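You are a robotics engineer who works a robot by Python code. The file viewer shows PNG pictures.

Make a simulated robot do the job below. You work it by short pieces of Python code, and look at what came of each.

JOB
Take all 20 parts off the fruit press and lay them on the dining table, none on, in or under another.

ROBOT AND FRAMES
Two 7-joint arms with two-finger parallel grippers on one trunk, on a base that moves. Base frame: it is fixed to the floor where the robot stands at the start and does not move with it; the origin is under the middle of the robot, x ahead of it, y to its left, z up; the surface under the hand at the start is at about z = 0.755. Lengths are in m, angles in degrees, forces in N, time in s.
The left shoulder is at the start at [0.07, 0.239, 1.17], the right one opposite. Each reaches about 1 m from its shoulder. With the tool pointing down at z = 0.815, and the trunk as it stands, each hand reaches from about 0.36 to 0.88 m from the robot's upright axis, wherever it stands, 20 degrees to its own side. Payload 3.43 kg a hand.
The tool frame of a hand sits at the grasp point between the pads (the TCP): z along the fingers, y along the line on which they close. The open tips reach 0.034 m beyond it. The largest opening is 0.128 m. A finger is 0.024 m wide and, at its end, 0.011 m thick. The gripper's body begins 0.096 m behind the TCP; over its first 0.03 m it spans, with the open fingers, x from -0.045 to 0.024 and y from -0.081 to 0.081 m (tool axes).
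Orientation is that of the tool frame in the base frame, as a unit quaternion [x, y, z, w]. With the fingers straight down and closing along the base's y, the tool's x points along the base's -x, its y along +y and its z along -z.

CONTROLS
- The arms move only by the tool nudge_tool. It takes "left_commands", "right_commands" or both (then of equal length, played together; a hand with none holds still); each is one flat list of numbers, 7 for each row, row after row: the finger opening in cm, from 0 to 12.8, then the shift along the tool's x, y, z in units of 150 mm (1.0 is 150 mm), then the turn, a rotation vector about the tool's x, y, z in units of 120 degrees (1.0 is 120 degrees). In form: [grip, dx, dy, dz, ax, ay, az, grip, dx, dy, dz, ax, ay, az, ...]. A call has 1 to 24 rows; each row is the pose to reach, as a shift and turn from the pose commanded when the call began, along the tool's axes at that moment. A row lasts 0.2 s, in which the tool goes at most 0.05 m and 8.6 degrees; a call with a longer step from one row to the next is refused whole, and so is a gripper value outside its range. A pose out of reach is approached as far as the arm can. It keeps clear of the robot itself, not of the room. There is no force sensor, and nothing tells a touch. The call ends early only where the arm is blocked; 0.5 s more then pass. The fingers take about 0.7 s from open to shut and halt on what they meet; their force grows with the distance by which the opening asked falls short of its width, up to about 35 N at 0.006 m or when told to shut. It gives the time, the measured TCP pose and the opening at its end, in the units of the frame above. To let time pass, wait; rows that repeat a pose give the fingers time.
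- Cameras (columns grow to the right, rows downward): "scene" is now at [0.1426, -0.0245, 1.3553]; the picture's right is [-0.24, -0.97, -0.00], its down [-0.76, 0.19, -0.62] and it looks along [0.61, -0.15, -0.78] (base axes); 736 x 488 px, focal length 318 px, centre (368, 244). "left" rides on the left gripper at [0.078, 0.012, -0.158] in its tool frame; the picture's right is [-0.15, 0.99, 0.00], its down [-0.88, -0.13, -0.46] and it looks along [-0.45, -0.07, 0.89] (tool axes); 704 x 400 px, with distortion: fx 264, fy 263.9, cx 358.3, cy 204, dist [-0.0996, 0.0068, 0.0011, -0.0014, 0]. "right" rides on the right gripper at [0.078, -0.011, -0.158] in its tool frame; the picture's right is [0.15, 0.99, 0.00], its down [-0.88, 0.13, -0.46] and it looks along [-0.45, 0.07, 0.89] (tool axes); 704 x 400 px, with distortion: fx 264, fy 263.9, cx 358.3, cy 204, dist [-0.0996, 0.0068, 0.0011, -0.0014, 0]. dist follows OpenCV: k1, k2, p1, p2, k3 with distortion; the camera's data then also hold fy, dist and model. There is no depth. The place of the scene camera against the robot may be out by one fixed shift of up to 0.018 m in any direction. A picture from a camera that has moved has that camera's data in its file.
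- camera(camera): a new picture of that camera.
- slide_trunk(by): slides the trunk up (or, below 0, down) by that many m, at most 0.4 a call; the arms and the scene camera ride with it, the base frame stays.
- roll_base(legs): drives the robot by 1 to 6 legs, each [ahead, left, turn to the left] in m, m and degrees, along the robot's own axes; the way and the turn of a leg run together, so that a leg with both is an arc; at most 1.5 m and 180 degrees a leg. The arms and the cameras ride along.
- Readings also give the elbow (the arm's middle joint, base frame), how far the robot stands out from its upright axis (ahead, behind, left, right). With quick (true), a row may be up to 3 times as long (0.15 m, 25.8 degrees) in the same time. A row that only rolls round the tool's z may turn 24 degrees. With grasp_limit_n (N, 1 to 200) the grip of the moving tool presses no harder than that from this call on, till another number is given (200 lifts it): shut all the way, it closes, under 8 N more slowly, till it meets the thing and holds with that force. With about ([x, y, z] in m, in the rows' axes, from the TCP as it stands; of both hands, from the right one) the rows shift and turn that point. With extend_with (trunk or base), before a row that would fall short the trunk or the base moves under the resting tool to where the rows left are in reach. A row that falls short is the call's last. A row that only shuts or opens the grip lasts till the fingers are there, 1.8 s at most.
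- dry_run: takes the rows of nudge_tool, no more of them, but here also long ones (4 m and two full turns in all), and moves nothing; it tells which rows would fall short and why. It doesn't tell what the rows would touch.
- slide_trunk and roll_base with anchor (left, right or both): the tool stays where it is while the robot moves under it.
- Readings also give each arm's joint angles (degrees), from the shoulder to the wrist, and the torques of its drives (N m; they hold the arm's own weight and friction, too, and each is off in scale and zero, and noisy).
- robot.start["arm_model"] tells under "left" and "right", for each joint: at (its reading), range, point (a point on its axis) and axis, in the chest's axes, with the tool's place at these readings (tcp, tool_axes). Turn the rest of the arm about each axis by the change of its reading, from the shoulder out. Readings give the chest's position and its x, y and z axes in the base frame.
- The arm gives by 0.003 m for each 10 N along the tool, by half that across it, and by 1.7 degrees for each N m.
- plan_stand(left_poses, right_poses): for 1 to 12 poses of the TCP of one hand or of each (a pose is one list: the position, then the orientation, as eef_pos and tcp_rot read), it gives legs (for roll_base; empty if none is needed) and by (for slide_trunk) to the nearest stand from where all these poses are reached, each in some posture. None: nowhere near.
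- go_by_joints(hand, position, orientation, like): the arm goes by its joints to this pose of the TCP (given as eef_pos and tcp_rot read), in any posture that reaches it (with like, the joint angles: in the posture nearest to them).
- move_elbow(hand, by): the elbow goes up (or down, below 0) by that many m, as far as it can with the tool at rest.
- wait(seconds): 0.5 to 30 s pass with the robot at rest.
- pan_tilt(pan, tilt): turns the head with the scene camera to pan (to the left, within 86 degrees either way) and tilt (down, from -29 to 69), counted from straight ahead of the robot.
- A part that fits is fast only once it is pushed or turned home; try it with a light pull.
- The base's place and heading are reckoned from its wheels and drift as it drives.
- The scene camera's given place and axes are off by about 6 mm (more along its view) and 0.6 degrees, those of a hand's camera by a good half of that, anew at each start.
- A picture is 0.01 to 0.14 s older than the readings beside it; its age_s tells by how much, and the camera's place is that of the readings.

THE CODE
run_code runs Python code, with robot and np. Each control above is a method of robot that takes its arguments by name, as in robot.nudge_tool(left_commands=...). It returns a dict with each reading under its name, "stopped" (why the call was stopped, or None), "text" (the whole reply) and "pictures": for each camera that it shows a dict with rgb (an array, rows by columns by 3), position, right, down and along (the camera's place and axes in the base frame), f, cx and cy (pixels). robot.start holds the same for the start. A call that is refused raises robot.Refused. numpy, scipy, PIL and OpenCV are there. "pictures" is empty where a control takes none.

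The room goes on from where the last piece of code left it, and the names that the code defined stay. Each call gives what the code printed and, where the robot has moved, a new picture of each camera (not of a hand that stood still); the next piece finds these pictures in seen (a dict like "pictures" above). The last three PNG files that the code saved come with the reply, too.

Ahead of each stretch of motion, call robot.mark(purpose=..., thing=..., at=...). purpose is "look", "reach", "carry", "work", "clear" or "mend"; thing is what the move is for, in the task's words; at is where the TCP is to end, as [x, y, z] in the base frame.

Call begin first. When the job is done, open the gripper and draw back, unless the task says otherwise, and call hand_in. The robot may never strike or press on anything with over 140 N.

Request:
begin()

```text
The code runs in /workdir/runs/start0.
time_s: 0.0
left_eef_pos: [0.5943, -0.0475, 1.0751]
left_tcp_rot: [0.001, 1.0, 0.001, -0.001]
left_width: 0.128
left_joint angles: [101.8, 8.8, -84.6, 85.2, -79.0, 97.9, -102.3]
left_joint torques: [27.48, 3.61, 10.4, -0.15, -0.01, -0.07, -0.08]
left_elbow: [0.4857, 0.273, 1.2592]
right_eef_pos: [0.341, -0.4969, 1.0999]
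right_tcp_rot: [0.0, 1.0, 0.001, -0.001]
right_width: 0.1282
right_joint angles: [44.5, 94.4, -15.6, 127.5, -69.0, 110.5, -141.0]
right_joint torques: [5.92, 14.8, 8.42, -1.6, 0.11, 0.21, -0.02]
right_elbow: [0.0768, -0.665, 1.2067]
trunk travel left (down, up): [-0.65, 0.29]
robot x, y, heading: [0.0002, -0.0031, 0.1]
stands out: [0.641, 0.299, 0.337, 0.746]
chest position: [0.0039, -0.0023, 1.1695]
chest axes: [[1.0, 0.0, -0.0033], [0.0, 1.0, 0.0021], [0.0033, -0.0021, 1.0]]
head pan, tilt: [-13.8, 51.2]
at 0 s; pictures: scene, right, left
```

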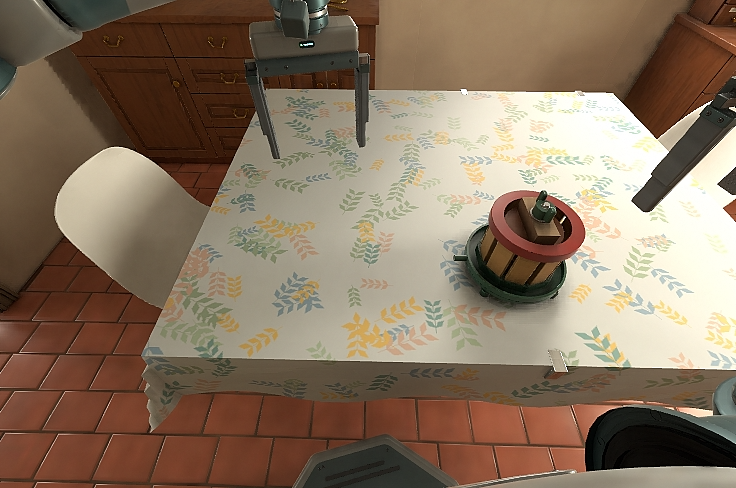

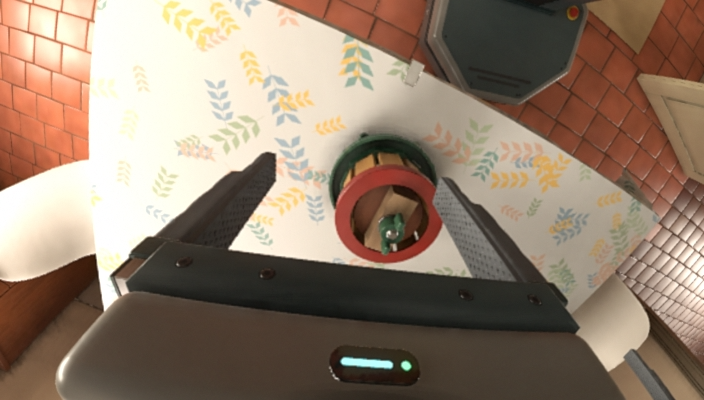

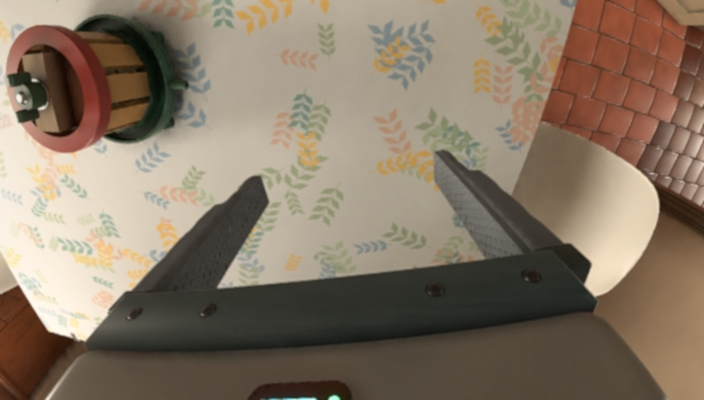

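```python
import numpy as np, cv2
from PIL import Image
print(robot.start.keys())
P=robot.start['pictures']
for k,v in P.items():
    print(k,{a:(b if a!='rgb' else b.shape) for a,b in v.items()})
def crop(p,box,s,name):
    im=Image.fromarray(p['rgb']).crop(box)
    im=im.resize((im.width*s,im.height*s),Image.BICUBIC); im.save(name)
crop(P['scene'],(440,170,610,320),6,'a.png')
crop(P['right'],(310,120,470,280),6,'b.png')
crop(P['left'],(0,0,200,170),5,'c.png')
print(robot.start['arm_model'])
print(robot.start['text'])
```

```text
dict_keys(['stopped', 'text', 'time_s', 'left_eef_pos', 'left_tcp_rot', 'left_width', 'left_joint angles', 'left_joint torques', 'left_elbow', 'right_eef_pos', 'right_tcp_rot', 'right_width', 'right_joint angles', 'right_joint torques', 'right_elbow', 'trunk travel left (down, up)', 'robot x, y, heading', 'stands out', 'chest position', 'chest axes', 'head pan, tilt', 'pictures', 'arm_model'])
scene {'position': array([ 0.1426, -0.0245,  1.3553]), 'right': array([-0.2391, -0.971 , -0.0013]), 'down': array([-0.7588,  0.1876, -0.6237]), 'along': array([ 0.6059, -0.1482, -0.7816]), 'f': 317.7, 'cx': 368.0, 'cy': 244.0, 'age_s': 0.073, 'rgb': (488, 736, 3)}
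right {'position': array([ 0.2632, -0.5095,  1.2579]), 'right': array([-1.459e-01,  9.893e-01,  7.000e-04]), 'down': array([0.8811, 0.1295, 0.4548]), 'along': array([ 0.4498,  0.067 , -0.8905]), 'f': 264.0, 'cx': 358.3, 'cy': 204.0, 'fy': 263.9, 'dist': array([-0.0996,  0.0068,  0.0011, -0.0014,  0.    ]), 'model': 'radial', 'age_s': 0.089, 'rgb': (400, 704, 3)}
left {'position': array([ 0.5181, -0.0363,  1.2334]), 'right': array([1.452e-01, 9.894e-01, 6.000e-04]), 'down': array([ 0.8814, -0.1297,  0.4542]), 'along': array([ 0.4494, -0.0655, -0.8909]), 'f': 264.0, 'cx': 358.3, 'cy': 204.0, 'fy': 263.9, 'dist': array([-0.0996,  0.0068,  0.0011, -0.0014,  0.    ]), 'model': 'radial', 'age_s': 0.104, 'rgb': (400, 704, 3)}
{'left': {'at': [101.76, 8.79, -84.62, 85.18, -79.03, 97.92, -102.3], 'range': [[-66.0, 170.0], [-23.0, 147.0], [-147.0, 147.0], [2.0, 144.0], [-164.0, 164.0], [-115.0, 115.0], [-172.0, 172.0]], 'point': [[0.0662, 0.1657, 0.0002], [0.0662, 0.2419, 0.0001], [0.1905, 0.2616, 0.0263], [0.4846, 0.2755, 0.0917], [0.5384, 0.179, 0.1133], [0.5865, -0.0424, 0.1458], [0.5868, -0.0426, 0.0908]], 'axis': [[0.0, -1.0, 0.0021], [-0.207, 0.002, 0.9783], [-0.9668, -0.1533, -0.2043], [0.2202, -0.0947, -0.9709], [-0.2103, 0.9673, -0.142], [0.977, 0.2131, 0.0047], [-0.0055, 0.0031, 1.0]], 'slides': [False, False, False, False, False, False, False], 'tcp': [0.5878, -0.0432, -0.0902], 'tool_axes': [[-1.0, 0.0, -0.0055], [0.0, 1.0, -0.0031], [0.0055, -0.0031, -1.0]]}, 'right': {'at': [44.49, 94.37, -15.59, 127.46, -69.01, 110.5, -140.98], 'range': [[-66.0, 170.0], [-23.0, 147.0], [-147.0, 147.0], [2.0, 144.0], [-164.0, 164.0], [-115.0, 115.0], [-172.0, 172.0]], 'point': [[0.0662, -0.1608, 0.0009], [0.0662, -0.237, 0.0011], [0.0593, -0.3651, 0.0083], [0.0717, -0.6647, 0.0411],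 [0.1659, -0.6273, 0.0901], [0.332, -0.4921, 0.1707], [0.3323, -0.4922, 0.1157]], 'axis': [[0.0, -1.0, 0.0021], [-0.7111, -0.0015, -0.7031], [-0.0536, -0.997, 0.0563], [-0.484, 0.0752, 0.8718], [0.7259, 0.5909, 0.3521], [-0.6296, 0.7769, -0.0057], [0.0052, -0.0032, -1.0]], 'slides': [False, False, False, False, False, False, False], 'tcp': [0.3333, -0.4928, -0.0653], 'tool_axes': [[-1.0, -0.0001, -0.0052], [-0.0001, 1.0, -0.0032], [0.0052, -0.0032, -1.0]]}}
time_s: 0.0
left_eef_pos: [0.5943, -0.0475, 1.0751]
left_tcp_rot: [0.001, 1.0, 0.001, -0.001]
left_width: 0.128
left_joint angles: [101.8, 8.8, -84.6, 85.2, -79.0, 97.9, -102.3]
left_joint torques: [27.48, 3.61, 10.4, -0.15, -0.01, -0.07, -0.08]
left_elbow: [0.4857, 0.273, 1.2592]
right_eef_pos: [0.341, -0.4969, 1.0999]
right_tcp_rot: [0.0, 1.0, 0.001, -0.001]
right_width: 0.1282
right_joint angles: [44.5, 94.4, -15.6, 127.5, -69.0, 110.5, -141.0]
right_joint torques: [5.92, 14.8, 8.42, -1.6, 0.11, 0.21, -0.02]
right_elbow: [0.0768, -0.665, 1.2067]
trunk travel left (down, up): [-0.65, 0.29]
robot x, y, heading: [0.0002, -0.0031, 0.1]
stands out: [0.641, 0.299, 0.337, 0.746]
chest position: [0.0039, -0.0023, 1.1695]
chest axes: [[1.0, 0.0, -0.0033], [0.0, 1.0, 0.0021], [0.0033, -0.0021, 1.0]]
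head pan, tilt: [-13.8, 51.2]
at 0 s; pictures: a.png, b.png, c.png
```

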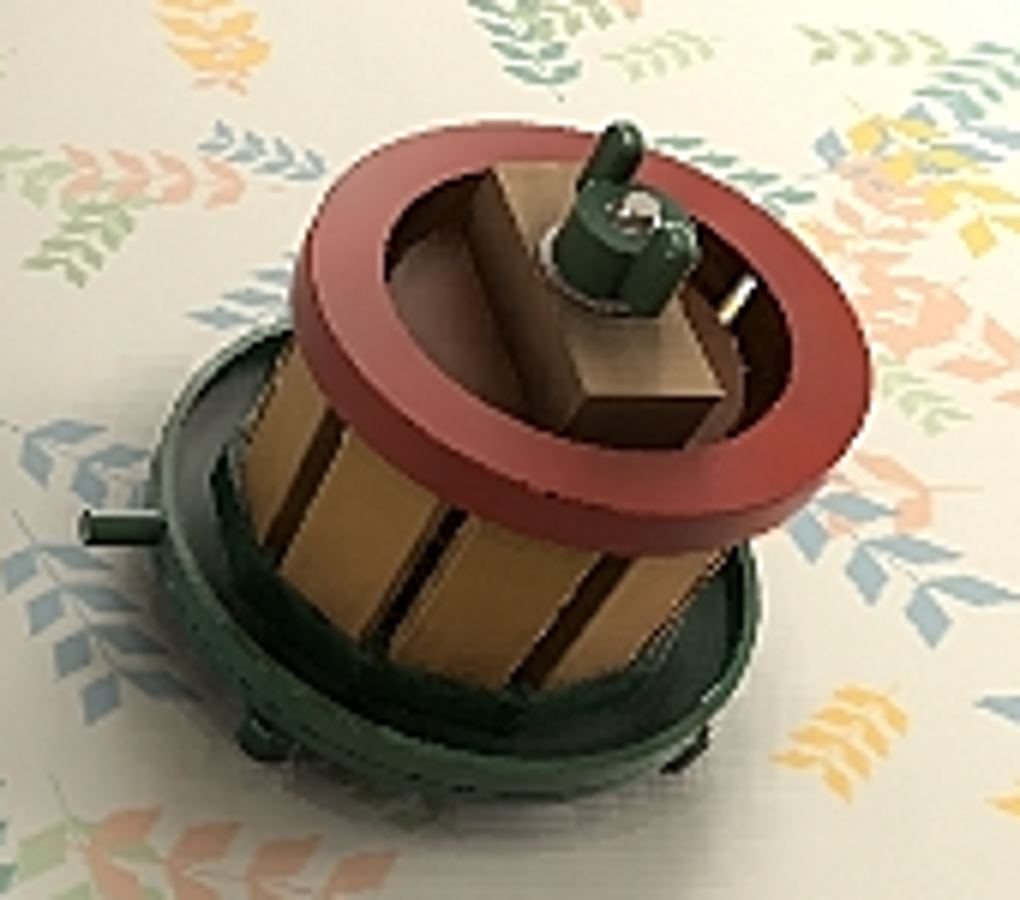

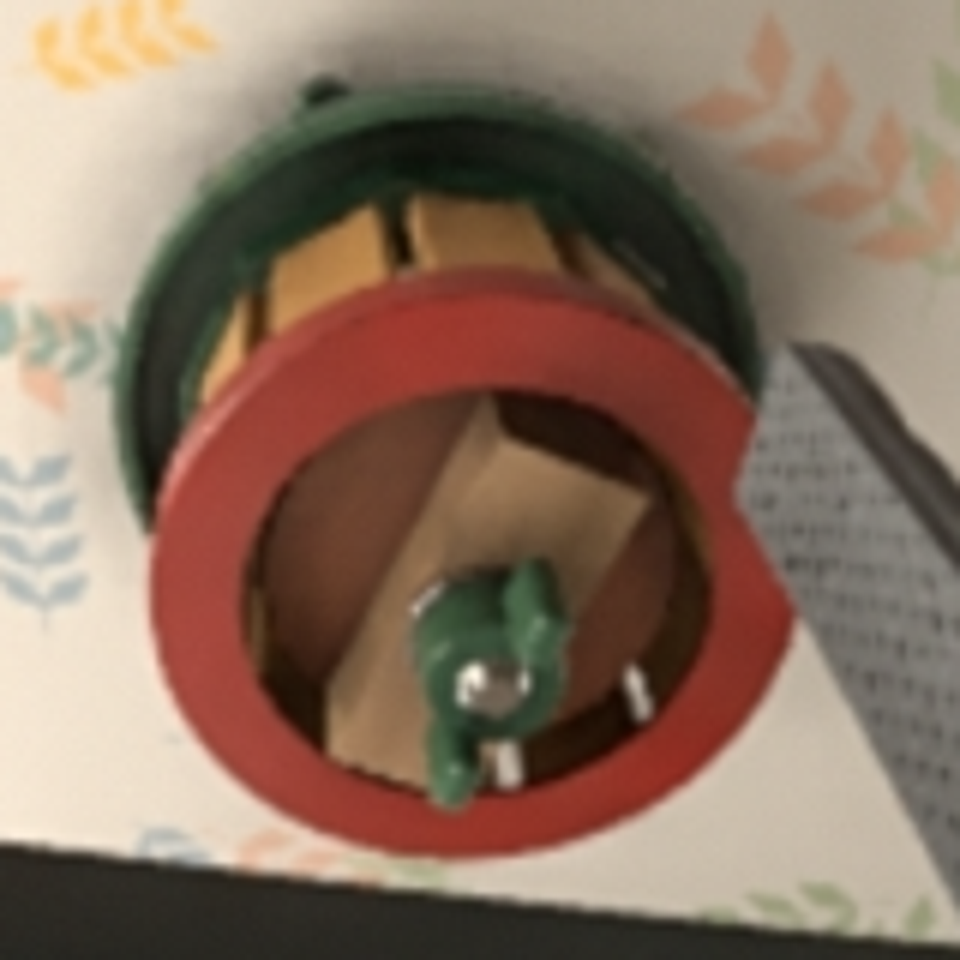

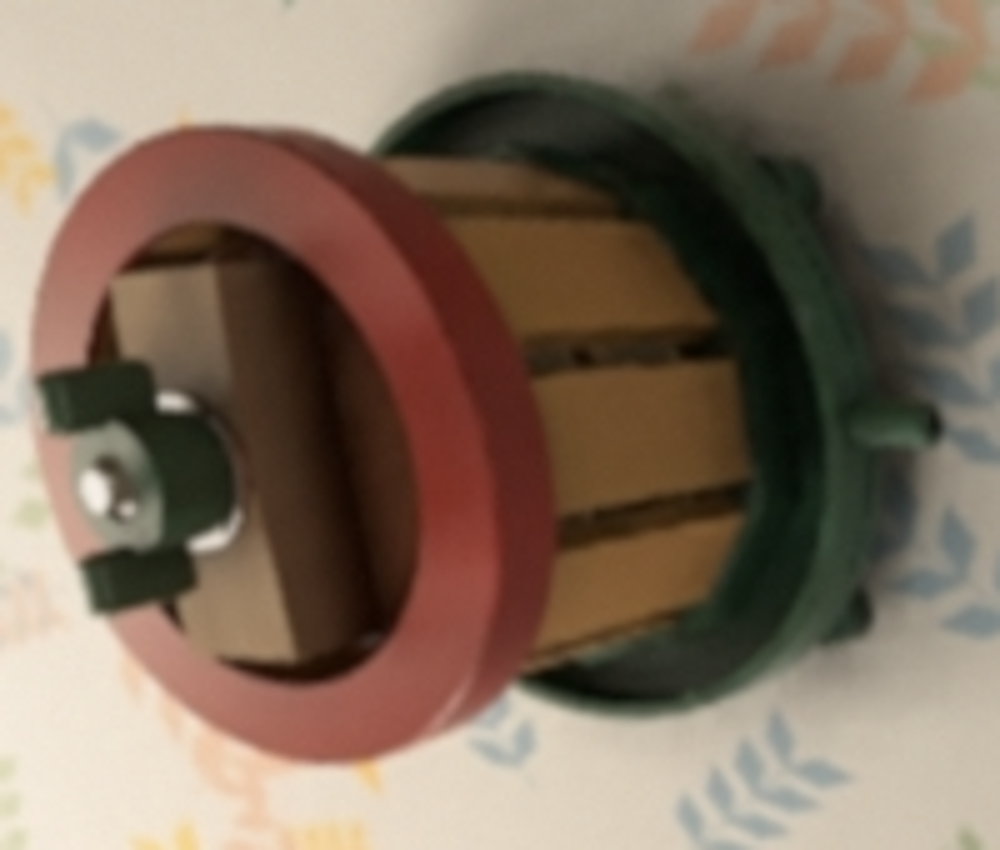

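```python
from scipy.spatial.transform import Rotation as Rot
from scipy.optimize import least_squares
np.set_printoptions(precision=4,suppress=True,linewidth=150)
def Kd(p):
    K=np.array([[p['f'],0,p['cx']],[0,p.get('fy',p['f']),p['cy']],[0,0,1.]])
    d=np.array(p.get('dist',np.zeros(5)),float)
    return K,d
def Rc(p):
    R=np.array([p['right'],p['down'],p['along']],float)
    U,S,Vt=np.linalg.svd(R); return U@Vt
def proj(p,X):
    X=np.atleast_2d(np.array(X,float)); K,d=Kd(p)
    Y=(X-p['position'])@Rc(p).T
    x=Y[:,0]/Y[:,2]; y=Y[:,1]/Y[:,2]; r2=x*x+y*y
    k=1+d[0]*r2+d[1]*r2*r2+d[4]*r2**3
    xd=x*k+2*d[2]*x*y+d[3]*(r2+2*x*x); yd=y*k+d[2]*(r2+2*y*y)+2*d[3]*x*y
    return np.c_[K[0,0]*xd+K[0,2],K[1,1]*yd+K[1,2]]
def ray(p,uv):
    K,d=Kd(p)
    n=cv2.undistortPointsIter(np.array(uv,float).reshape(-1,1,2),K,d,None,None,(3,100,1e-9)).reshape(-1,2)
    v=np.c_[n,np.ones(len(n))]@Rc(p)
    return v/np.linalg.norm(v,axis=1)[:,None]
def onz(p,uv,z):
    v=ray(p,uv); t=(z-p['position'][2])/v[:,2]
    return p['position']+v*t[:,None]
def tri(obs):
    A=np.zeros((3,3));b=np.zeros(3)
    for p,uv in obs:
        v=ray(p,uv)[0]; M=np.eye(3)-np.outer(v,v); A+=M; b+=M@p['position']
    X=np.linalg.solve(A,b)
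    return X,[np.round(proj(p,X)[0]-np.array(uv),1) for p,uv in obs]
def cp(box,s,u,v): return (box[0]+(u+.5)/s-.5,box[1]+(v+.5)/s-.5)
S0,R0,L0=P['scene'],P['right'],P['left']
a=lambda u,v:cp((440,170),6,u,v); b=lambda u,v:cp((310,120),6,u,v); c=lambda u,v:cp((0,0),5,u,v)
print('spindle top',tri([(S0,a(640,208)),(R0,b(492,688)),(L0,c(103,492))]))
print('near wing top',tri([(S0,a(675,240)),(R0,b(543,630)),(L0,c(55,400))]))
print('far wing top',tri([(S0,a(622,135)),(R0,b(452,780)),(L0,c(100,585))]))
print('block near left corner',tri([(S0,a(583,396)),(R0,b(645,493)),(L0,c(215,265))]))
print('block near right corner',tri([(S0,a(724,396)),(R0,b(503,432)),(L0,c(112,275))]))
print('block far left corner',tri([(S0,a(493,165)),(L0,c(298,660))]))
print('spout tip',tri([(S0,a(86,527)),(L0,c(935,425))]))
print('table corners',onz(S0,[(143,355),(268,90),(612,93),(735,368)],0.755))
```

```text
spindle top (array([ 0.4571, -0.4323,  0.9589]), [array([3.8, 1.3]), array([1.8, 2.6]), array([3.3, 1.1])])
near wing top (array([ 0.4356, -0.4259,  0.9671]), [array([4.1, 1.8]), array([2.3, 2.9]), array([3.2, 1.9])])
far wing top (array([ 0.4787, -0.4374,  0.9663]), [array([4. , 1.8]), array([2.2, 2.8]), array([3.3, 1.9])])
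block near left corner (array([ 0.4147, -0.4005,  0.9314]), [array([4.3, 1.1]), array([2.5, 1.7]), array([3.5, 2.3])])
block near right corner (array([ 0.404 , -0.4375,  0.933 ]), [array([3.7, 1.2]), array([2. , 1.8]), array([2.6, 1.8])])
block far left corner (array([ 0.5067, -0.4157,  0.9403]), [array([ 0.8, -0.9]), array([ 1.6, -0.9])])
spout tip (array([ 0.4874, -0.2984,  0.8091]), [array([ 0.6, -0.4]), array([ 0.9, -0.4])])
table corners [[ 0.4492  0.3392  0.755 ]
 [ 1.4575  0.0589  0.755 ]
 [ 1.1094 -1.2385  0.755 ]
 [ 0.1622 -0.7243  0.755 ]]
at 0 s; pictures: none, as the robot has not moved
```

```python
def ortho(p,x0,x1,y0,y1,z,res):
    xs=np.arange(x1,x0,-res); ys=np.arange(y1,y0,-res)
    X,Y=np.meshgrid(xs,ys,indexing='ij')
    W=np.c_[X.ravel(),Y.ravel(),np.full(X.size,z)]
    uv=proj(p,W)
    Yc=(W-p['position'])@Rc(p).T
    bad=(Yc[:,2]<0.01)|(np.hypot(Yc[:,0],Yc[:,1])>2.0*Yc[:,2])
    uv[bad]=-10
    uv=uv.reshape(X.shape+(2,)).astype(np.float32)
    return cv2.remap(p['rgb'],uv[...,0],uv[...,1],cv2.INTER_CUBIC)
box=(0.1,1.1,-1.1,0.4)
for n,p in (('a',S0),('b',R0),('c',L0)):
    Image.fromarray(ortho(p,*box,0.755,0.0015)).save(n+'.png')
```

```text
at 0 s; pictures: a.png, b.png, c.png
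```

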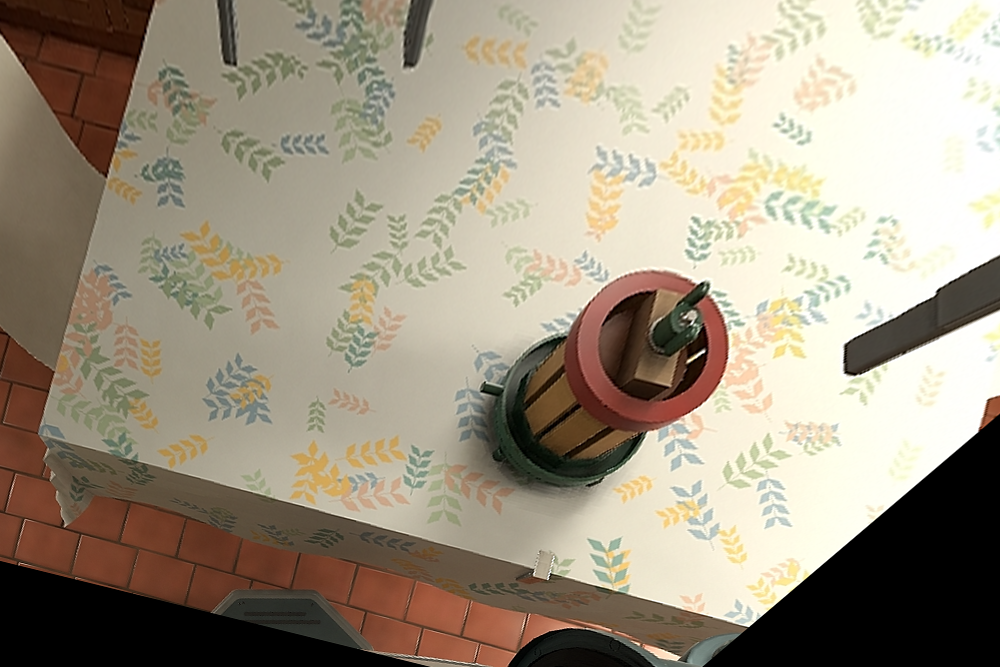

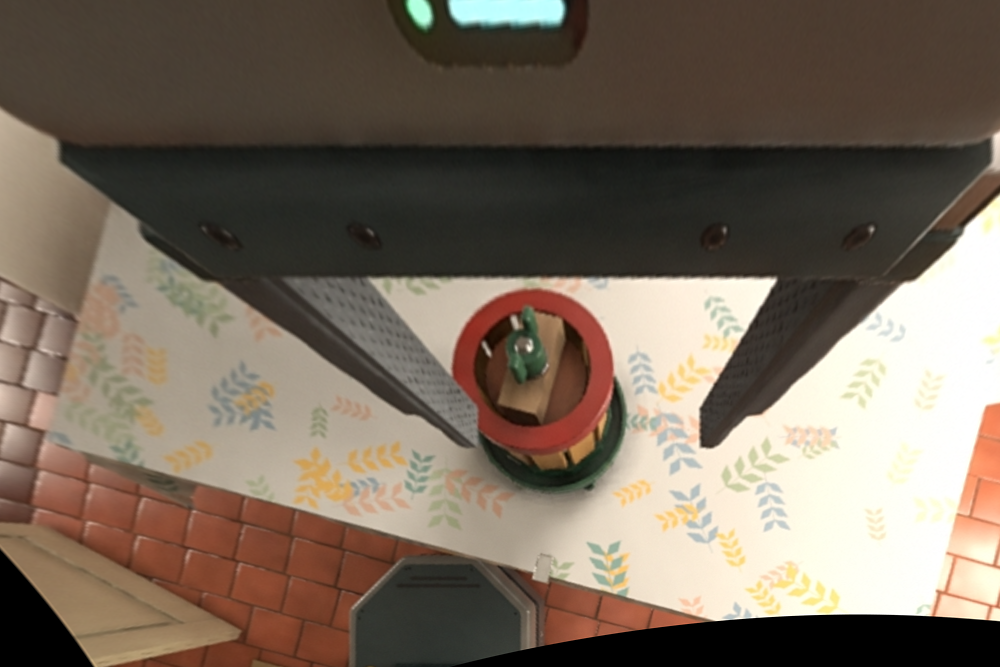

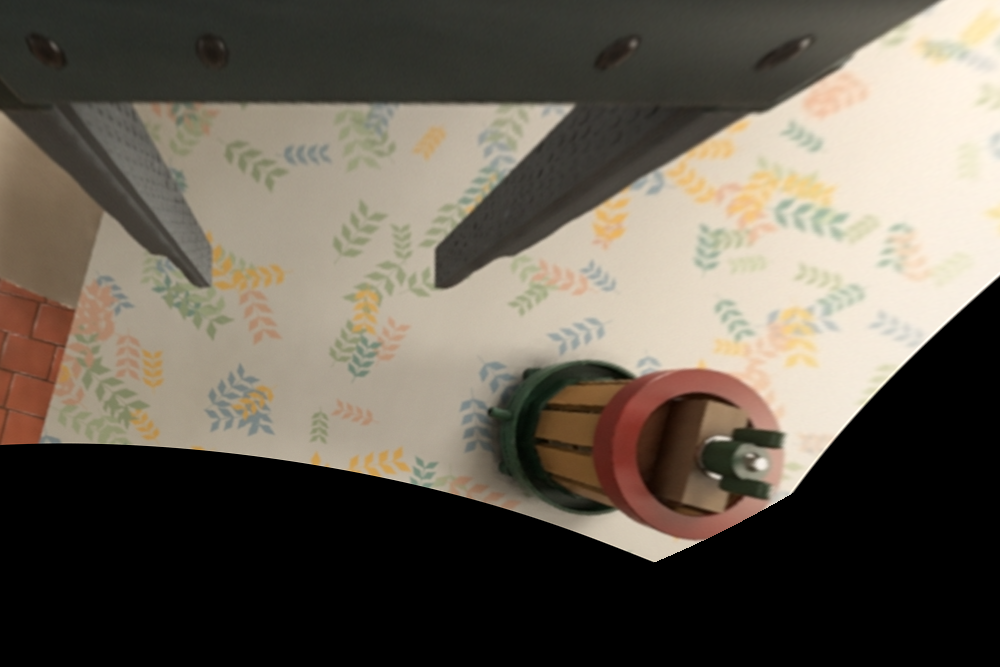

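```python
CAL={'scene':np.zeros(6),'left':np.zeros(6),'right':np.zeros(6)}
ZT=0.755
def cal(p,name,d=None):
    d=CAL[name] if d is None else d
    R=Rc(p); q=dict(p)
    q['position']=np.array(p['position'])+R.T@d[:3]
    R2=Rot.from_rotvec(d[3:]).as_matrix()@R
    q['right'],q['down'],q['along']=R2
    return q
def feat(im):
    f=im.astype(np.float32)+8
    l=np.log(f)
    l=cv2.GaussianBlur(l,(0,0),1.0)-cv2.GaussianBlur(l,(0,0),7)
    return l
def clothmask(im):
    g=cv2.GaussianBlur(im,(0,0),1.5).astype(float)
    return (g.max(2)>105)&(g[...,1]>95)
def match(pa,na,pb,nb,box,res=0.0015,hw=18,sr=14,step=22,thr=0.8,excl=None):
    A=cal(pa,na);B=cal(pb,nb)
    ia=ortho(A,*box,ZT,res); ib=ortho(B,*box,ZT,res)
    fa,fb=feat(ia),feat(ib); ma,mb=clothmask(ia),clothmask(ib)
    out=[]
    for i in range(hw+sr,ia.shape[0]-hw-sr,step):
        for j in range(hw+sr,ia.shape[1]-hw-sr,step):
            if ma[i-hw-4:i+hw+5,j-hw-4:j+hw+5].mean()<0.995 or mb[i-hw-4:i+hw+5,j-hw-4:j+hw+5].mean()<0.995: continue
            t=fa[i-hw:i+hw+1,j-hw:j+hw+1]
            if t.std()<0.03: continue
            r=cv2.matchTemplate(fb[i-hw-sr:i+hw+sr+1,j-hw-sr:j+hw+sr+1],t,cv2.TM_CCOEFF_NORMED)
            _,m,_,(u,v)=cv2.minMaxLoc(r)
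            if m<thr or u in(0,2*sr) or v in (0,2*sr): continue
            du=0.5*(r[v,u-1]-r[v,u+1])/(r[v,u-1]-2*r[v,u]+r[v,u+1]); dv=0.5*(r[v-1,u]-r[v+1,u])/(r[v-1,u]-2*r[v,u]+r[v+1,u])
            Xa=np.array([box[1]-i*res,box[3]-j*res,ZT]); Xb=np.array([box[1]-(i+v+dv-sr)*res,box[3]-(j+u+du-sr)*res,ZT])
            out.append((proj(A,Xa)[0],proj(B,Xb)[0]))
    out=np.array(out)
    return (pa,na,pb,nb,out)
M=[match(S0,'scene',R0,'right',box),match(S0,'scene',L0,'left',box),match(R0,'right',L0,'left',box)]
print([len(m[4]) for m in M])
crop(R0,(220,130,300,210),10,'a.png')
crop(R0,(420,160,500,240),10,'b.png')
crop(S0,(240,100,400,180),6,'c.png')
```

```text
[123, 176, 30]
at 0 s; pictures: a.png, b.png, c.png
```

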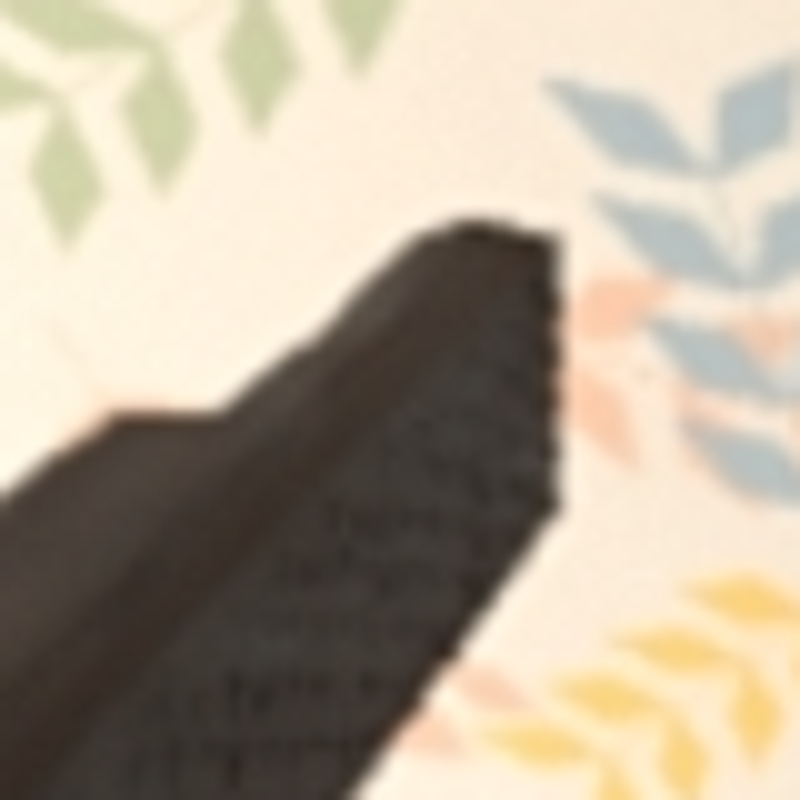

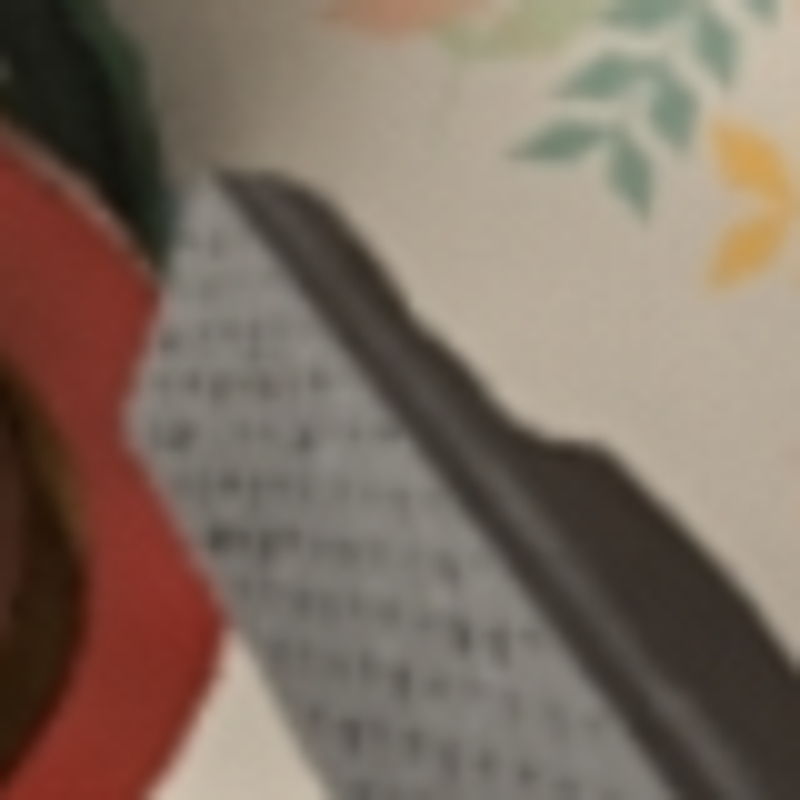

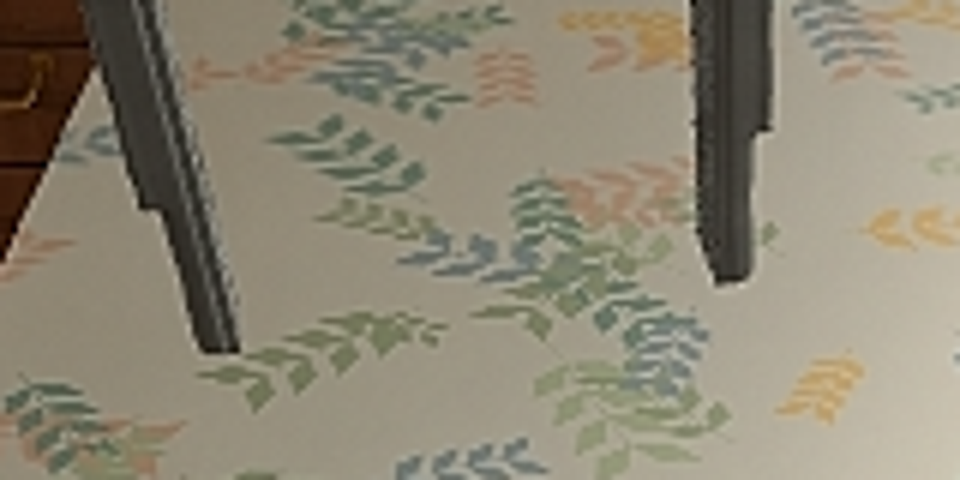

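```python
def toolpose(r,h): return np.array(r[h+'_eef_pos'],float),Rot.from_quat(r[h+'_tcp_rot']).as_matrix()
for h,p in (('right',R0),('left',L0)):
    t,R=toolpose(robot.start,h)
    pts=np.array([[sx*0.012,sy*0.064,0.034] for sy in(-1,1) for sx in (1,-1)])
    print(h,proj(p,pts@R.T+t), 'cam in tool',R.T@(p['position']-t), Rc(p)@R)
print([cp((220,130),10,*x) for x in((562,232),(560,510))],[cp((420,160),10,*x) for x in((208,170),(125,420))])
t,R=toolpose(robot.start,'left')
print(proj(S0,pts@R.T+t),[cp((240,100),6,*x) for x in((240,353),(715,285))])
crop(L0,(210,150,290,230),10,'a.png')
crop(L0,(410,130,490,210),10,'b.png')
crop(S0,(620,160,700,230),10,'c.png')
t,R=toolpose(robot.start,'right')
print(proj(S0,pts@R.T+t))
```

```text
right [[278.2324 156.3122]
 [277.7821 185.2035]
 [442.1354 179.4269]
 [433.9651 206.1045]] cam in tool [ 0.0781 -0.0123 -0.1579] [[ 0.1459  0.9893  0.0015]
 [-0.8802  0.1305 -0.4563]
 [-0.4516  0.0652  0.8898]]
left [[275.2981 176.9954]
 [283.3993 203.9095]
 [439.7011 154.4523]
 [440.0347 183.4674]] cam in tool [ 0.0765  0.0114 -0.1581] [[-0.1433  0.9897  0.0011]
 [-0.8808 -0.127  -0.4562]
 [-0.4514 -0.0663  0.8899]]
[(275.75, 152.75), (275.55, 180.55)] [(440.35, 176.55), (432.05, 201.55)]
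[[355.7144 150.9303]
 [352.6946 142.7338]
 [277.1513 162.295 ]
 [276.2231 153.4806]] [(279.5833333333333, 158.41666666666666), (358.75, 147.08333333333334)]
[[729.6703 197.3713]
 [713.2919 185.608 ]
 [648.1789 214.1075]
 [633.9116 201.2104]]
at 0 s; pictures: a.png, b.png, c.png
```

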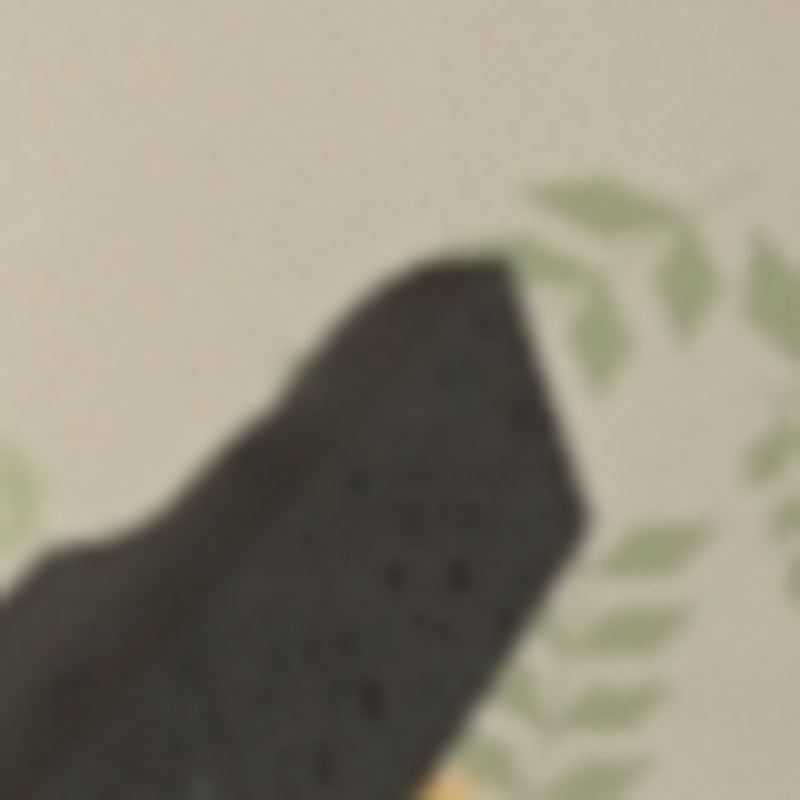

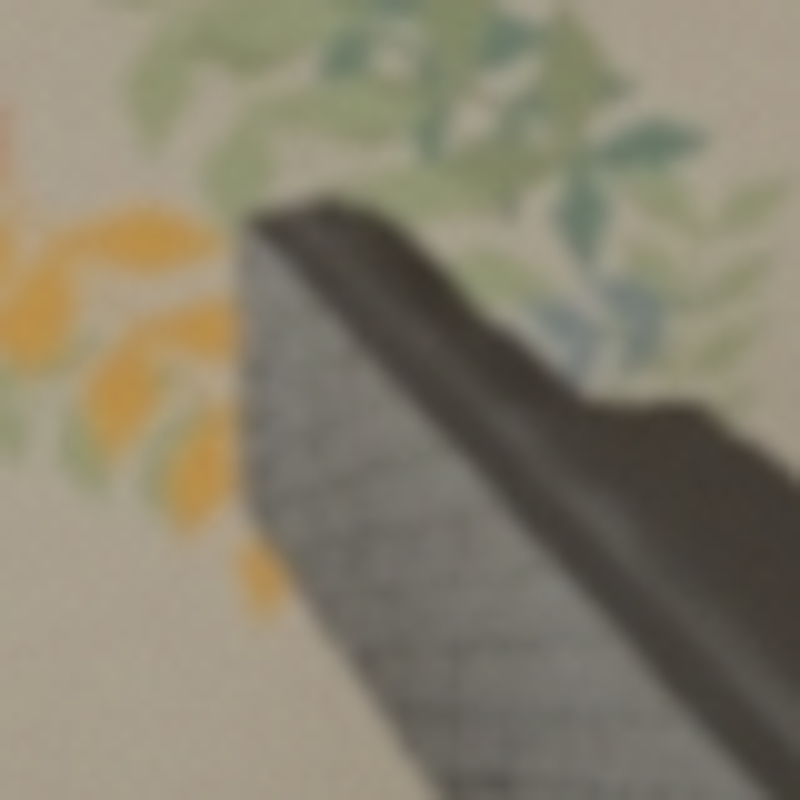

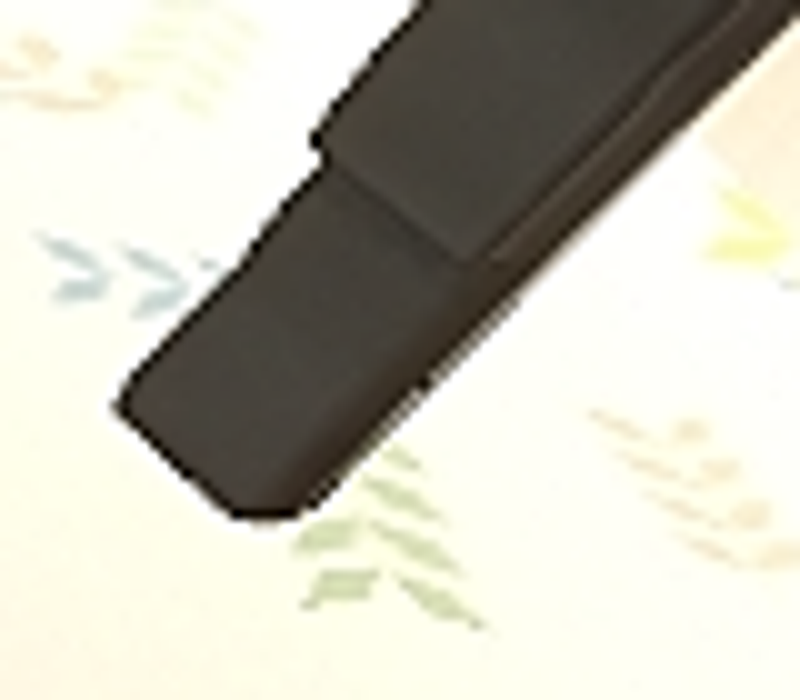

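```python
PT=[] # (pic,name,X,uv,sigma)
t,R=toolpose(robot.start,'right'); W=pts@R.T+t
for X,uv in zip(W,[cp((220,130),10,562,232),cp((220,130),10,560,510),cp((420,160),10,208,170),cp((420,160),10,125,420)]): PT.append((R0,'right',X,uv,0.7))
t,R=toolpose(robot.start,'left'); W=pts@R.T+t
for X,uv in zip(W,[cp((210,150),10,508,258),cp((210,150),10,590,520),cp((410,130),10,243,218),cp((410,130),10,245,505)]): PT.append((L0,'left',X,uv,0.7))
PT.append((S0,'scene',W[2],cp((240,100),6,240,353),1.0)); PT.append((S0,'scene',W[0],cp((240,100),6,713,285),1.0))
TR=[[(S0,'scene',a(640,208)),(R0,'right',b(492,688)),(L0,'left',c(103,492))],
    [(S0,'scene',a(583,396)),(R0,'right',b(645,493)),(L0,'left',c(215,265))],
    [(S0,'scene',a(724,396)),(R0,'right',b(503,432)),(L0,'left',c(112,275))]]
def bundle(verbose=True):
    global ZT
    names=['scene','left','right']
    def res(x,split=False):
        D={n:x[6*i:6*i+6] for i,n in enumerate(names)}; z=x[18]
        r=[]
        for pa,na,pb,nb,o in M:
            if len(o)==0: r.append(np.zeros(0)); continue
            A=cal(pa,na,D[na]);B=cal(pb,nb,D[nb])
            Xa=onz(A,o[:,0],z); Xb=onz(B,o[:,1],z)
            da=np.linalg.norm(Xa-A['position'],axis=1)/A['f']; db=np.linalg.norm(Xb-B['position'],axis=1)/B['f']
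            r.append(((Xa-Xb)[:,:2]/np.hypot(da,db)[:,None]/0.5*min(1,np.sqrt(25/len(o)))).ravel())
        r.append(np.concatenate([(proj(cal(p,n,D[n]),X)[0]-uv)/s for p,n,X,uv,s in PT]))
        r.append(np.concatenate([np.concatenate(tri_([(cal(p,n,D[n]),uv) for p,n,uv in T]))/1.0 for T in TR]))
        r.append(np.r_[D['scene'][:3]/0.012,D['scene'][3:]/0.011,D['left'][:3]/[.004,.004,.007],D['left'][3:]/0.007,D['right'][:3]/[.004,.004,.007],D['right'][3:]/0.007,(z-0.755)/0.004])
        return r if split else np.concatenate(r)
    x0=np.r_[CAL['scene'],CAL['left'],CAL['right'],ZT]
    s=least_squares(res,x0,loss='soft_l1',x_scale=0.003)
    for i,n in enumerate(names): CAL[n]=s.x[6*i:6*i+6]
    ZT=s.x[18]
    if verbose:
        print(CAL,ZT); rr=res(s.x,True); print([round(float(np.sqrt((q**2).mean())),2) if len(q) else None for q in rr]); print(rr[-3],rr[-2])
        print('sd',np.sqrt(np.diag(np.linalg.inv(s.jac.T@s.jac))))
def tri_(obs):
    A=np.zeros((3,3));b_=np.zeros(3)
    for p,uv in obs:
        v=ray(p,uv)[0]; M_=np.eye(3)-np.outer(v,v); A+=M_; b_+=M_@p['position']
    X=np.linalg.solve(A,b_)
    return [proj(p,X)[0]-np.array(uv) for p,uv in obs]
bundle()
for T in TR: print(tri([(cal(p,n),uv) for p,n,uv in T]))
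```

```text
{'scene': array([-0.0038,  0.0065,  0.0019,  0.    , -0.0012,  0.0054]), 'left': array([ 0.0067, -0.0005,  0.0107,  0.0084, -0.0065,  0.003 ]), 'right': array([ 0.0009,  0.0027,  0.0001,  0.0019, -0.0039,  0.0012])} 0.7533215376530215
[0.1, 0.06, 0.2, 0.97, 0.26, 0.7]
[ 0.4256 -0.8323  0.08    0.9981 -0.4966 -1.2634 -0.2628  1.3264 -0.1637 -2.3183  1.1656  0.7604 -0.3905 -1.4939 -0.0479  1.4164 -0.3515 -1.0169
 -0.3281 -0.4787] [-0.0014  0.2868 -0.0926  0.429  -0.0781 -0.1214  0.3142  0.0277  0.1847  0.0563  0.2955  0.1746 -0.3824  0.3555 -0.1957  0.2593 -0.5627 -0.0477]
sd [0.0018 0.0019 0.0012 0.0032 0.0025 0.0018 0.0005 0.0011 0.0009 0.0047 0.002  0.0021 0.0006 0.0008 0.0009 0.003  0.0021 0.0022 0.0013]
(array([ 0.4642, -0.4299,  0.9483]), [array([-0. ,  0.3]), array([-0.1,  0.4]), array([-0.1, -0.1])])
(array([ 0.421 , -0.3974,  0.9204]), [array([0.3, 0. ]), array([0.2, 0.1]), array([0.3, 0.2])])
(array([ 0.4104, -0.4355,  0.9213]), [array([-0.4,  0.4]), array([-0.2,  0.3]), array([-0.6, -0. ])])
at 0 s; pictures: none, as the robot has not moved
```

```python
S,Rr,Ll=cal(S0,'scene'),cal(R0,'right'),cal(L0,'left')
def fitcirc(obs,x0,fix=None):
    def res(x):
        if fix is not None: x=np.where(np.isnan(fix),x,fix)
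        r=[]
        th=np.linspace(0,2*np.pi,1500)
        C=np.c_[x[0]+x[3]*np.cos(th),x[1]+x[3]*np.sin(th),np.full(len(th),x[2])]
        for p,uv in obs:
            W=onz(p,uv,x[2]); d=W[:,:2]-x[:2]; d/=np.linalg.norm(d,axis=1)[:,None]
            Q=np.c_[x[:2]+d*x[3],np.full(len(d),x[2])]
            q=proj(p,Q); T=proj(p,Q+1e-4*np.c_[-d[:,1],d[:,0],0*d[:,0]])-q; T/=np.linalg.norm(T,axis=1)[:,None]
            e=np.array(uv)-q; r.append(e[:,0]*T[:,1]-e[:,1]*T[:,0])
        return np.concatenate(r)
    s=least_squares(res,x0,x_scale=0.01); x=s.x
    if fix is not None: x=np.where(np.isnan(fix),x,fix)
    return x,np.round(np.sqrt((s.fun**2).mean()),2)
A_=lambda L:[a(*x) for x in L];B_=lambda L:[b(*x) for x in L];C_=lambda L:[c(*x) for x in L]
print('hoop inner',fitcirc([(S,A_([(385,262),(420,195),(470,172),(430,365),(520,428),(640,452),(750,425),(793,350),(750,250)])),(Rr,B_([(240,600),(300,460),(480,390),(650,455),(715,590),(650,740),(530,793),(330,760)])),(Ll,C_([(200,223),(310,275),(400,400),(420,520),(380,645),(300,686),(100,310)]))],[.46,-.43,.91,.06]))
print('hoop outer',fitcirc([(S,A_([(310,240),(380,150),(500,121),(760,215),(872,370),(820,470),(680,515),(500,475),(360,370)])),(Rr,B_([(152,600),(250,790),(460,858),(700,770),(790,630),(480,295),(250,380)])),(Ll,C_([(32,340),(90,185),(210,127),(120,620),(310,762),(490,500),(400,260)]))],[.46,-.43,.91,.08]))
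print('tray rim',fitcirc([(S,A_([(160,480),(200,380),(280,325),(200,600),(330,715),(540,772),(690,725),(757,600)])),(Rr,B_([(120,420),(170,260),(300,135),(450,105),(620,160),(745,310)])),(Ll,C_([(400,130),(520,78),(700,160),(820,330),(835,500),(770,655),(640,708),(540,690)]))],[.46,-.43,.80,.09]))
print('wing tops',tri([(S,a(675,240)),(Rr,b(543,630)),(Ll,c(55,400))]),tri([(S,a(622,135)),(Rr,b(452,780)),(Ll,c(100,585))]))
print('block far left',tri([(S,a(493,165)),(Ll,c(298,660))]))
print('spout',tri([(S,a(86,527)),(Ll,c(935,425))]))
print('stave bottoms',tri([(S,a(280,570)),(Ll,c(715,318))]),tri([(S,a(510,688)),(Rr,b(537,205))]))
print('table corners',onz(S,[(143,355),(268,90),(612,93),(735,368)],ZT), onz(Rr,[(93,100),(97,300),(95,20),(300,12),(655,218)],ZT))
```

```text
hoop inner (array([ 0.4644, -0.4288,  0.9097,  0.0612]), np.float64(0.76))
hoop outer (array([ 0.4638, -0.4291,  0.9082,  0.0835]), np.float64(0.56))
tray rim (array([ 0.4637, -0.4288,  0.7921,  0.1021]), np.float64(0.65))
wing tops (array([ 0.4424, -0.4233,  0.9565]), [array([0.1, 0.8]), array([0.1, 0.7]), array([-0.3,  0.4])]) (array([ 0.4861, -0.435 ,  0.9559]), [array([0.4, 0.8]), array([0.5, 0.4]), array([-0.1,  0.9])])
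block far left (array([ 0.5171, -0.4241,  0.9199]), [array([ 0.1, -0.1]), array([ 0.1, -0.1])])
spout (array([ 0.4974, -0.3032,  0.783 ]), [array([-0.3,  0.2]), array([-0.4,  0.2])])
stave bottoms (array([ 0.4525, -0.3527,  0.8013]), [array([-0.3,  0.2]), array([-0.4,  0.2])]) (array([ 0.3917, -0.4122,  0.7929]), [array([0.7, 1.2]), array([0.1, 1.5])])
table corners [[ 0.4416  0.3389  0.7533]
 [ 1.4416  0.0647  0.7533]
 [ 1.1105 -1.2336  0.7533]
 [ 0.1611 -0.7211  0.7533]] [[ 0.3664 -1.0295  0.7533]
 [ 0.9713 -1.2204  0.7533]
 [ 0.2163 -0.9998  0.7533]
 [ 0.1847 -0.615   0.7533]
 [ 0.4453  0.3223  0.7533]]
at 0 s; pictures: none, as the robot has not moved
```

```python
RD=Rot.from_quat([0,1,0,0])
def ori(yaw,pitch=0,roll=0):
    return Rot.from_euler('z',yaw,degrees=True)*RD*Rot.from_euler('y',pitch,degrees=True)*Rot.from_euler('x',roll,degrees=True)
# state vector: x,y,z,yaw,pitch,roll,grip(m)
ST={'right':np.array([0.341,-0.4969,1.0999,0,0,0,0.128]),'left':np.array([0.5943,-0.0475,1.0751,0,0,0,0.128])}
LAST=robot.start
def plan(h,wps,blend=0.03,start=None):
    """wps: list of (state7, vmax per row[, wmax]); corners rounded"""
    s0=ST[h] if start is None else start
    pts=[np.array(s0,float)]+[np.array(w[0],float) for w in wps]
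    T=[0.]
    for i,w in enumerate(wps):
        p,q=pts[i],pts[i+1]; v=w[1]; wm=w[2] if len(w)>2 else 8.2
        n=20; ang=sum((ori(*(p+(q-p)*k/n)[3:6]).inv()*ori(*(p+(q-p)*(k+1)/n)[3:6])).magnitude() for k in range(n))*180/np.pi
        T.append(T[-1]+max(np.linalg.norm(q[:3]-p[:3])/v,ang/wm,0.05))
    T=np.array(T); pts=np.array(pts)
    f=lambda t:np.array([np.interp(t,T,pts[:,k]) for k in range(7)]).T
    hw=0.7  # moving average over 1.4 rows rounds the corners and eases the ends
    tot=T[-1]+2*hw; n=int(np.ceil(tot-0.3))
    n=max(n,int(np.ceil(T[-1])),1)
    ts=-hw+tot*np.arange(1,n+1)/n
    out=np.array([f(t+np.linspace(-hw,hw,15)).mean(0) for t in ts]); out[-1]=pts[-1]
    return out
def rows(s0,states):
    R=ori(*s0[3:6]); o=[]
    for s in states:
        d=R.inv().apply(s[:3]-s0[:3])/0.15
        rv=(R.inv()*ori(*s[3:6])).as_rotvec(degrees=True)/120
        o+=[float(np.clip(s[6]*100,0,12.8))]+[float(x) for x in d]+[float(x) for x in rv]
    return o
def report(h,r=None):
    r=r or LAST; t,R=toolpose(r,h)
    e=(Rot.from_matrix(R)*ori(*ST[h][3:6]).inv()).as_rotvec(degrees=True)
    print(h,'t',r['time_s'],'cmd',ST[h],'err mm',np.round((t-ST[h][:3])*1000,1),'deg',np.round(e,2),'w',r[h+'_width'],'\n   q',r[h+'_joint angles'],'tq',r[h+'_joint torques'],'stop',r['stopped'])
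def run(h,states,quiet=False,**kw):
    global LAST
    states=np.array(states,float)
    nch=int(np.ceil(len(states)/24))
    for ch in np.array_split(states,nch):
        r=robot.nudge_tool(**{h+'_commands':rows(ST[h],ch)},**kw); LAST=r
        ST[h]=ch[-1].copy()
        if r['stopped']:
            print('STOPPED',r['text']); report(h); raise RuntimeError('stopped')
    if not quiet: report(h)
    return r
def dry(h,states,**kw):
    states=np.array(states,float)
    if len(states)>24: states=states[np.unique(np.round(np.linspace(0,len(states)-1,24)).astype(int))]
    r=robot.dry_run(**{h+'_commands':rows(ST[h],states)},**kw); print(r['text']); return r
def mod(s,**k):
    s=np.array(s,float)
    for n,v in k.items():
        idx=dict(x=0,y=1,z=2,yaw=3,pitch=4,roll=5,g=6)
        if n in idx: s[idx[n]]=v
        else: s[idx[n[1:]]]+=v
    return s
CX,CY=0.464,-0.429
p1=plan('right',[([CX,CY,1.03,-285,0,0,0.08],0.045)])
print(len(p1))
r=dry('right',np.r_[p1[::3],[[CX,CY,0.965,y,0,0,0.08] for y in (-285,-240,-195,-150,-105,-60,-15,10)]])
print(r.keys())
```

```text
36
right hand would fall short: row 9, 10, 11, 12, 13, 14, 15, 16 (row 9: joint 6, 7 at its end (1 is at the shoulder); short by 0.006 m and 120.0 degrees; another posture of the arm reaches the last pose; with extend_with the robot looks for a place from which the rows are in reach)
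dict_keys(['stopped', 'text', 'right hand would fall short', 'pictures'])
at 0 s; pictures: scene
```

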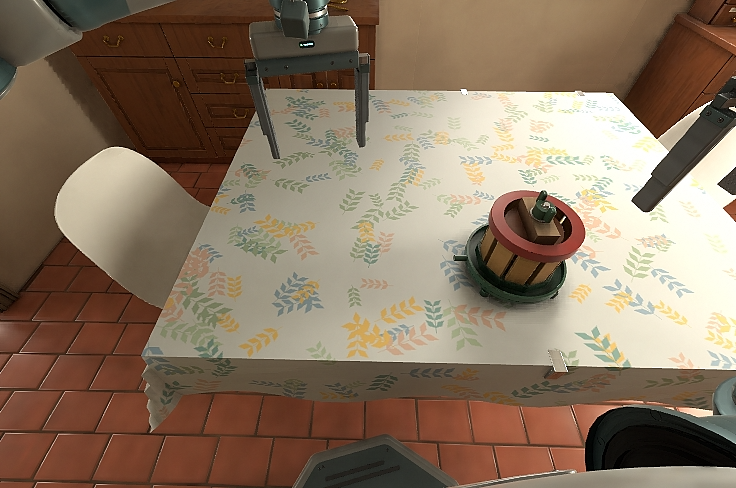

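```python
def rows(s0,states):
    R=ori(*s0[3:6]); o=[]; prev=np.zeros(3)
    for s in states:
        d=R.inv().apply(s[:3]-s0[:3])/0.15
        rv=(R.inv()*ori(*s[3:6])).as_rotvec(degrees=True)
        n=np.linalg.norm(rv)
        if n>1e-6:
            c_=[rv/n*(n+360*k) for k in(-2,-1,0,1)]; rv=min(c_,key=lambda v:np.linalg.norm(v-prev))
        prev=rv
        o+=[float(np.clip(s[6]*100,0,12.8))]+[float(x) for x in d]+[float(x) for x in rv/120]
    return o
r=dry('right',np.r_[p1[::3],[[CX,CY,0.965,y,0,0,0.08] for y in (-285,-240,-195,-150,-105,-60,-15,10)]])
```

```text
every row is in reach
at 0 s; pictures: scene
```

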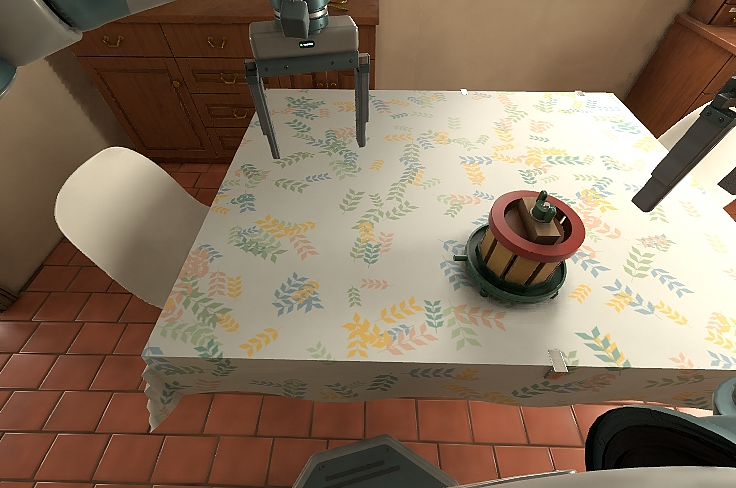

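```python
PICS={}
def snap(tag,cams=('right','scene')):
    o={}
    for cn in cams:
        r=robot.camera(camera=cn); o[cn]=r['pictures'][cn]; o[cn]['name']=cn
    PICS[tag]=o; return o
robot.mark(purpose='reach',thing='wing nut of the fruit press',at=[CX,CY,0.965])
p1=plan('right',[([CX,CY,1.015,-285,0,0,0.085],0.045)])
r=run('right',p1[:18]); print(r['pictures'].keys()); snap('mid1')
r=run('right',p1[18:]); snap('hov1')
crop(PICS['mid1']['right'],(230,90,490,330),4,'a.png')
crop(PICS['hov1']['right'],(230,60,490,300),4,'b.png')
```

```text
right t 5.2 cmd [   0.4025   -0.463     1.0575 -142.5       0.        0.        0.1065] err mm [-2.8  0.4  0.4] deg [ 0.11  0.04 -0.05] w 0.1058 
   q [59.9, 79.8, -33.3, 126.1, -77.7, 114.7, 9.0] tq [11.11, 9.38, 8.99, -0.67, 0.14, 0.27, 0.01] stop None
dict_keys([])
right t 9.3 cmd [   0.464   -0.429    1.015 -285.       0.       0.       0.085] err mm [-3.2  1.3  0.2] deg [-0.02 -0.16  0.14] w 0.086 
   q [72.6, 73.0, -55.0, 121.7, -84.8, 108.0, 152.9] tq [13.72, 5.42, 9.64, -0.16, 0.2, 0.2, -0.08] stop None
at 9 s; pictures: scene, right, a.png, b.png
```

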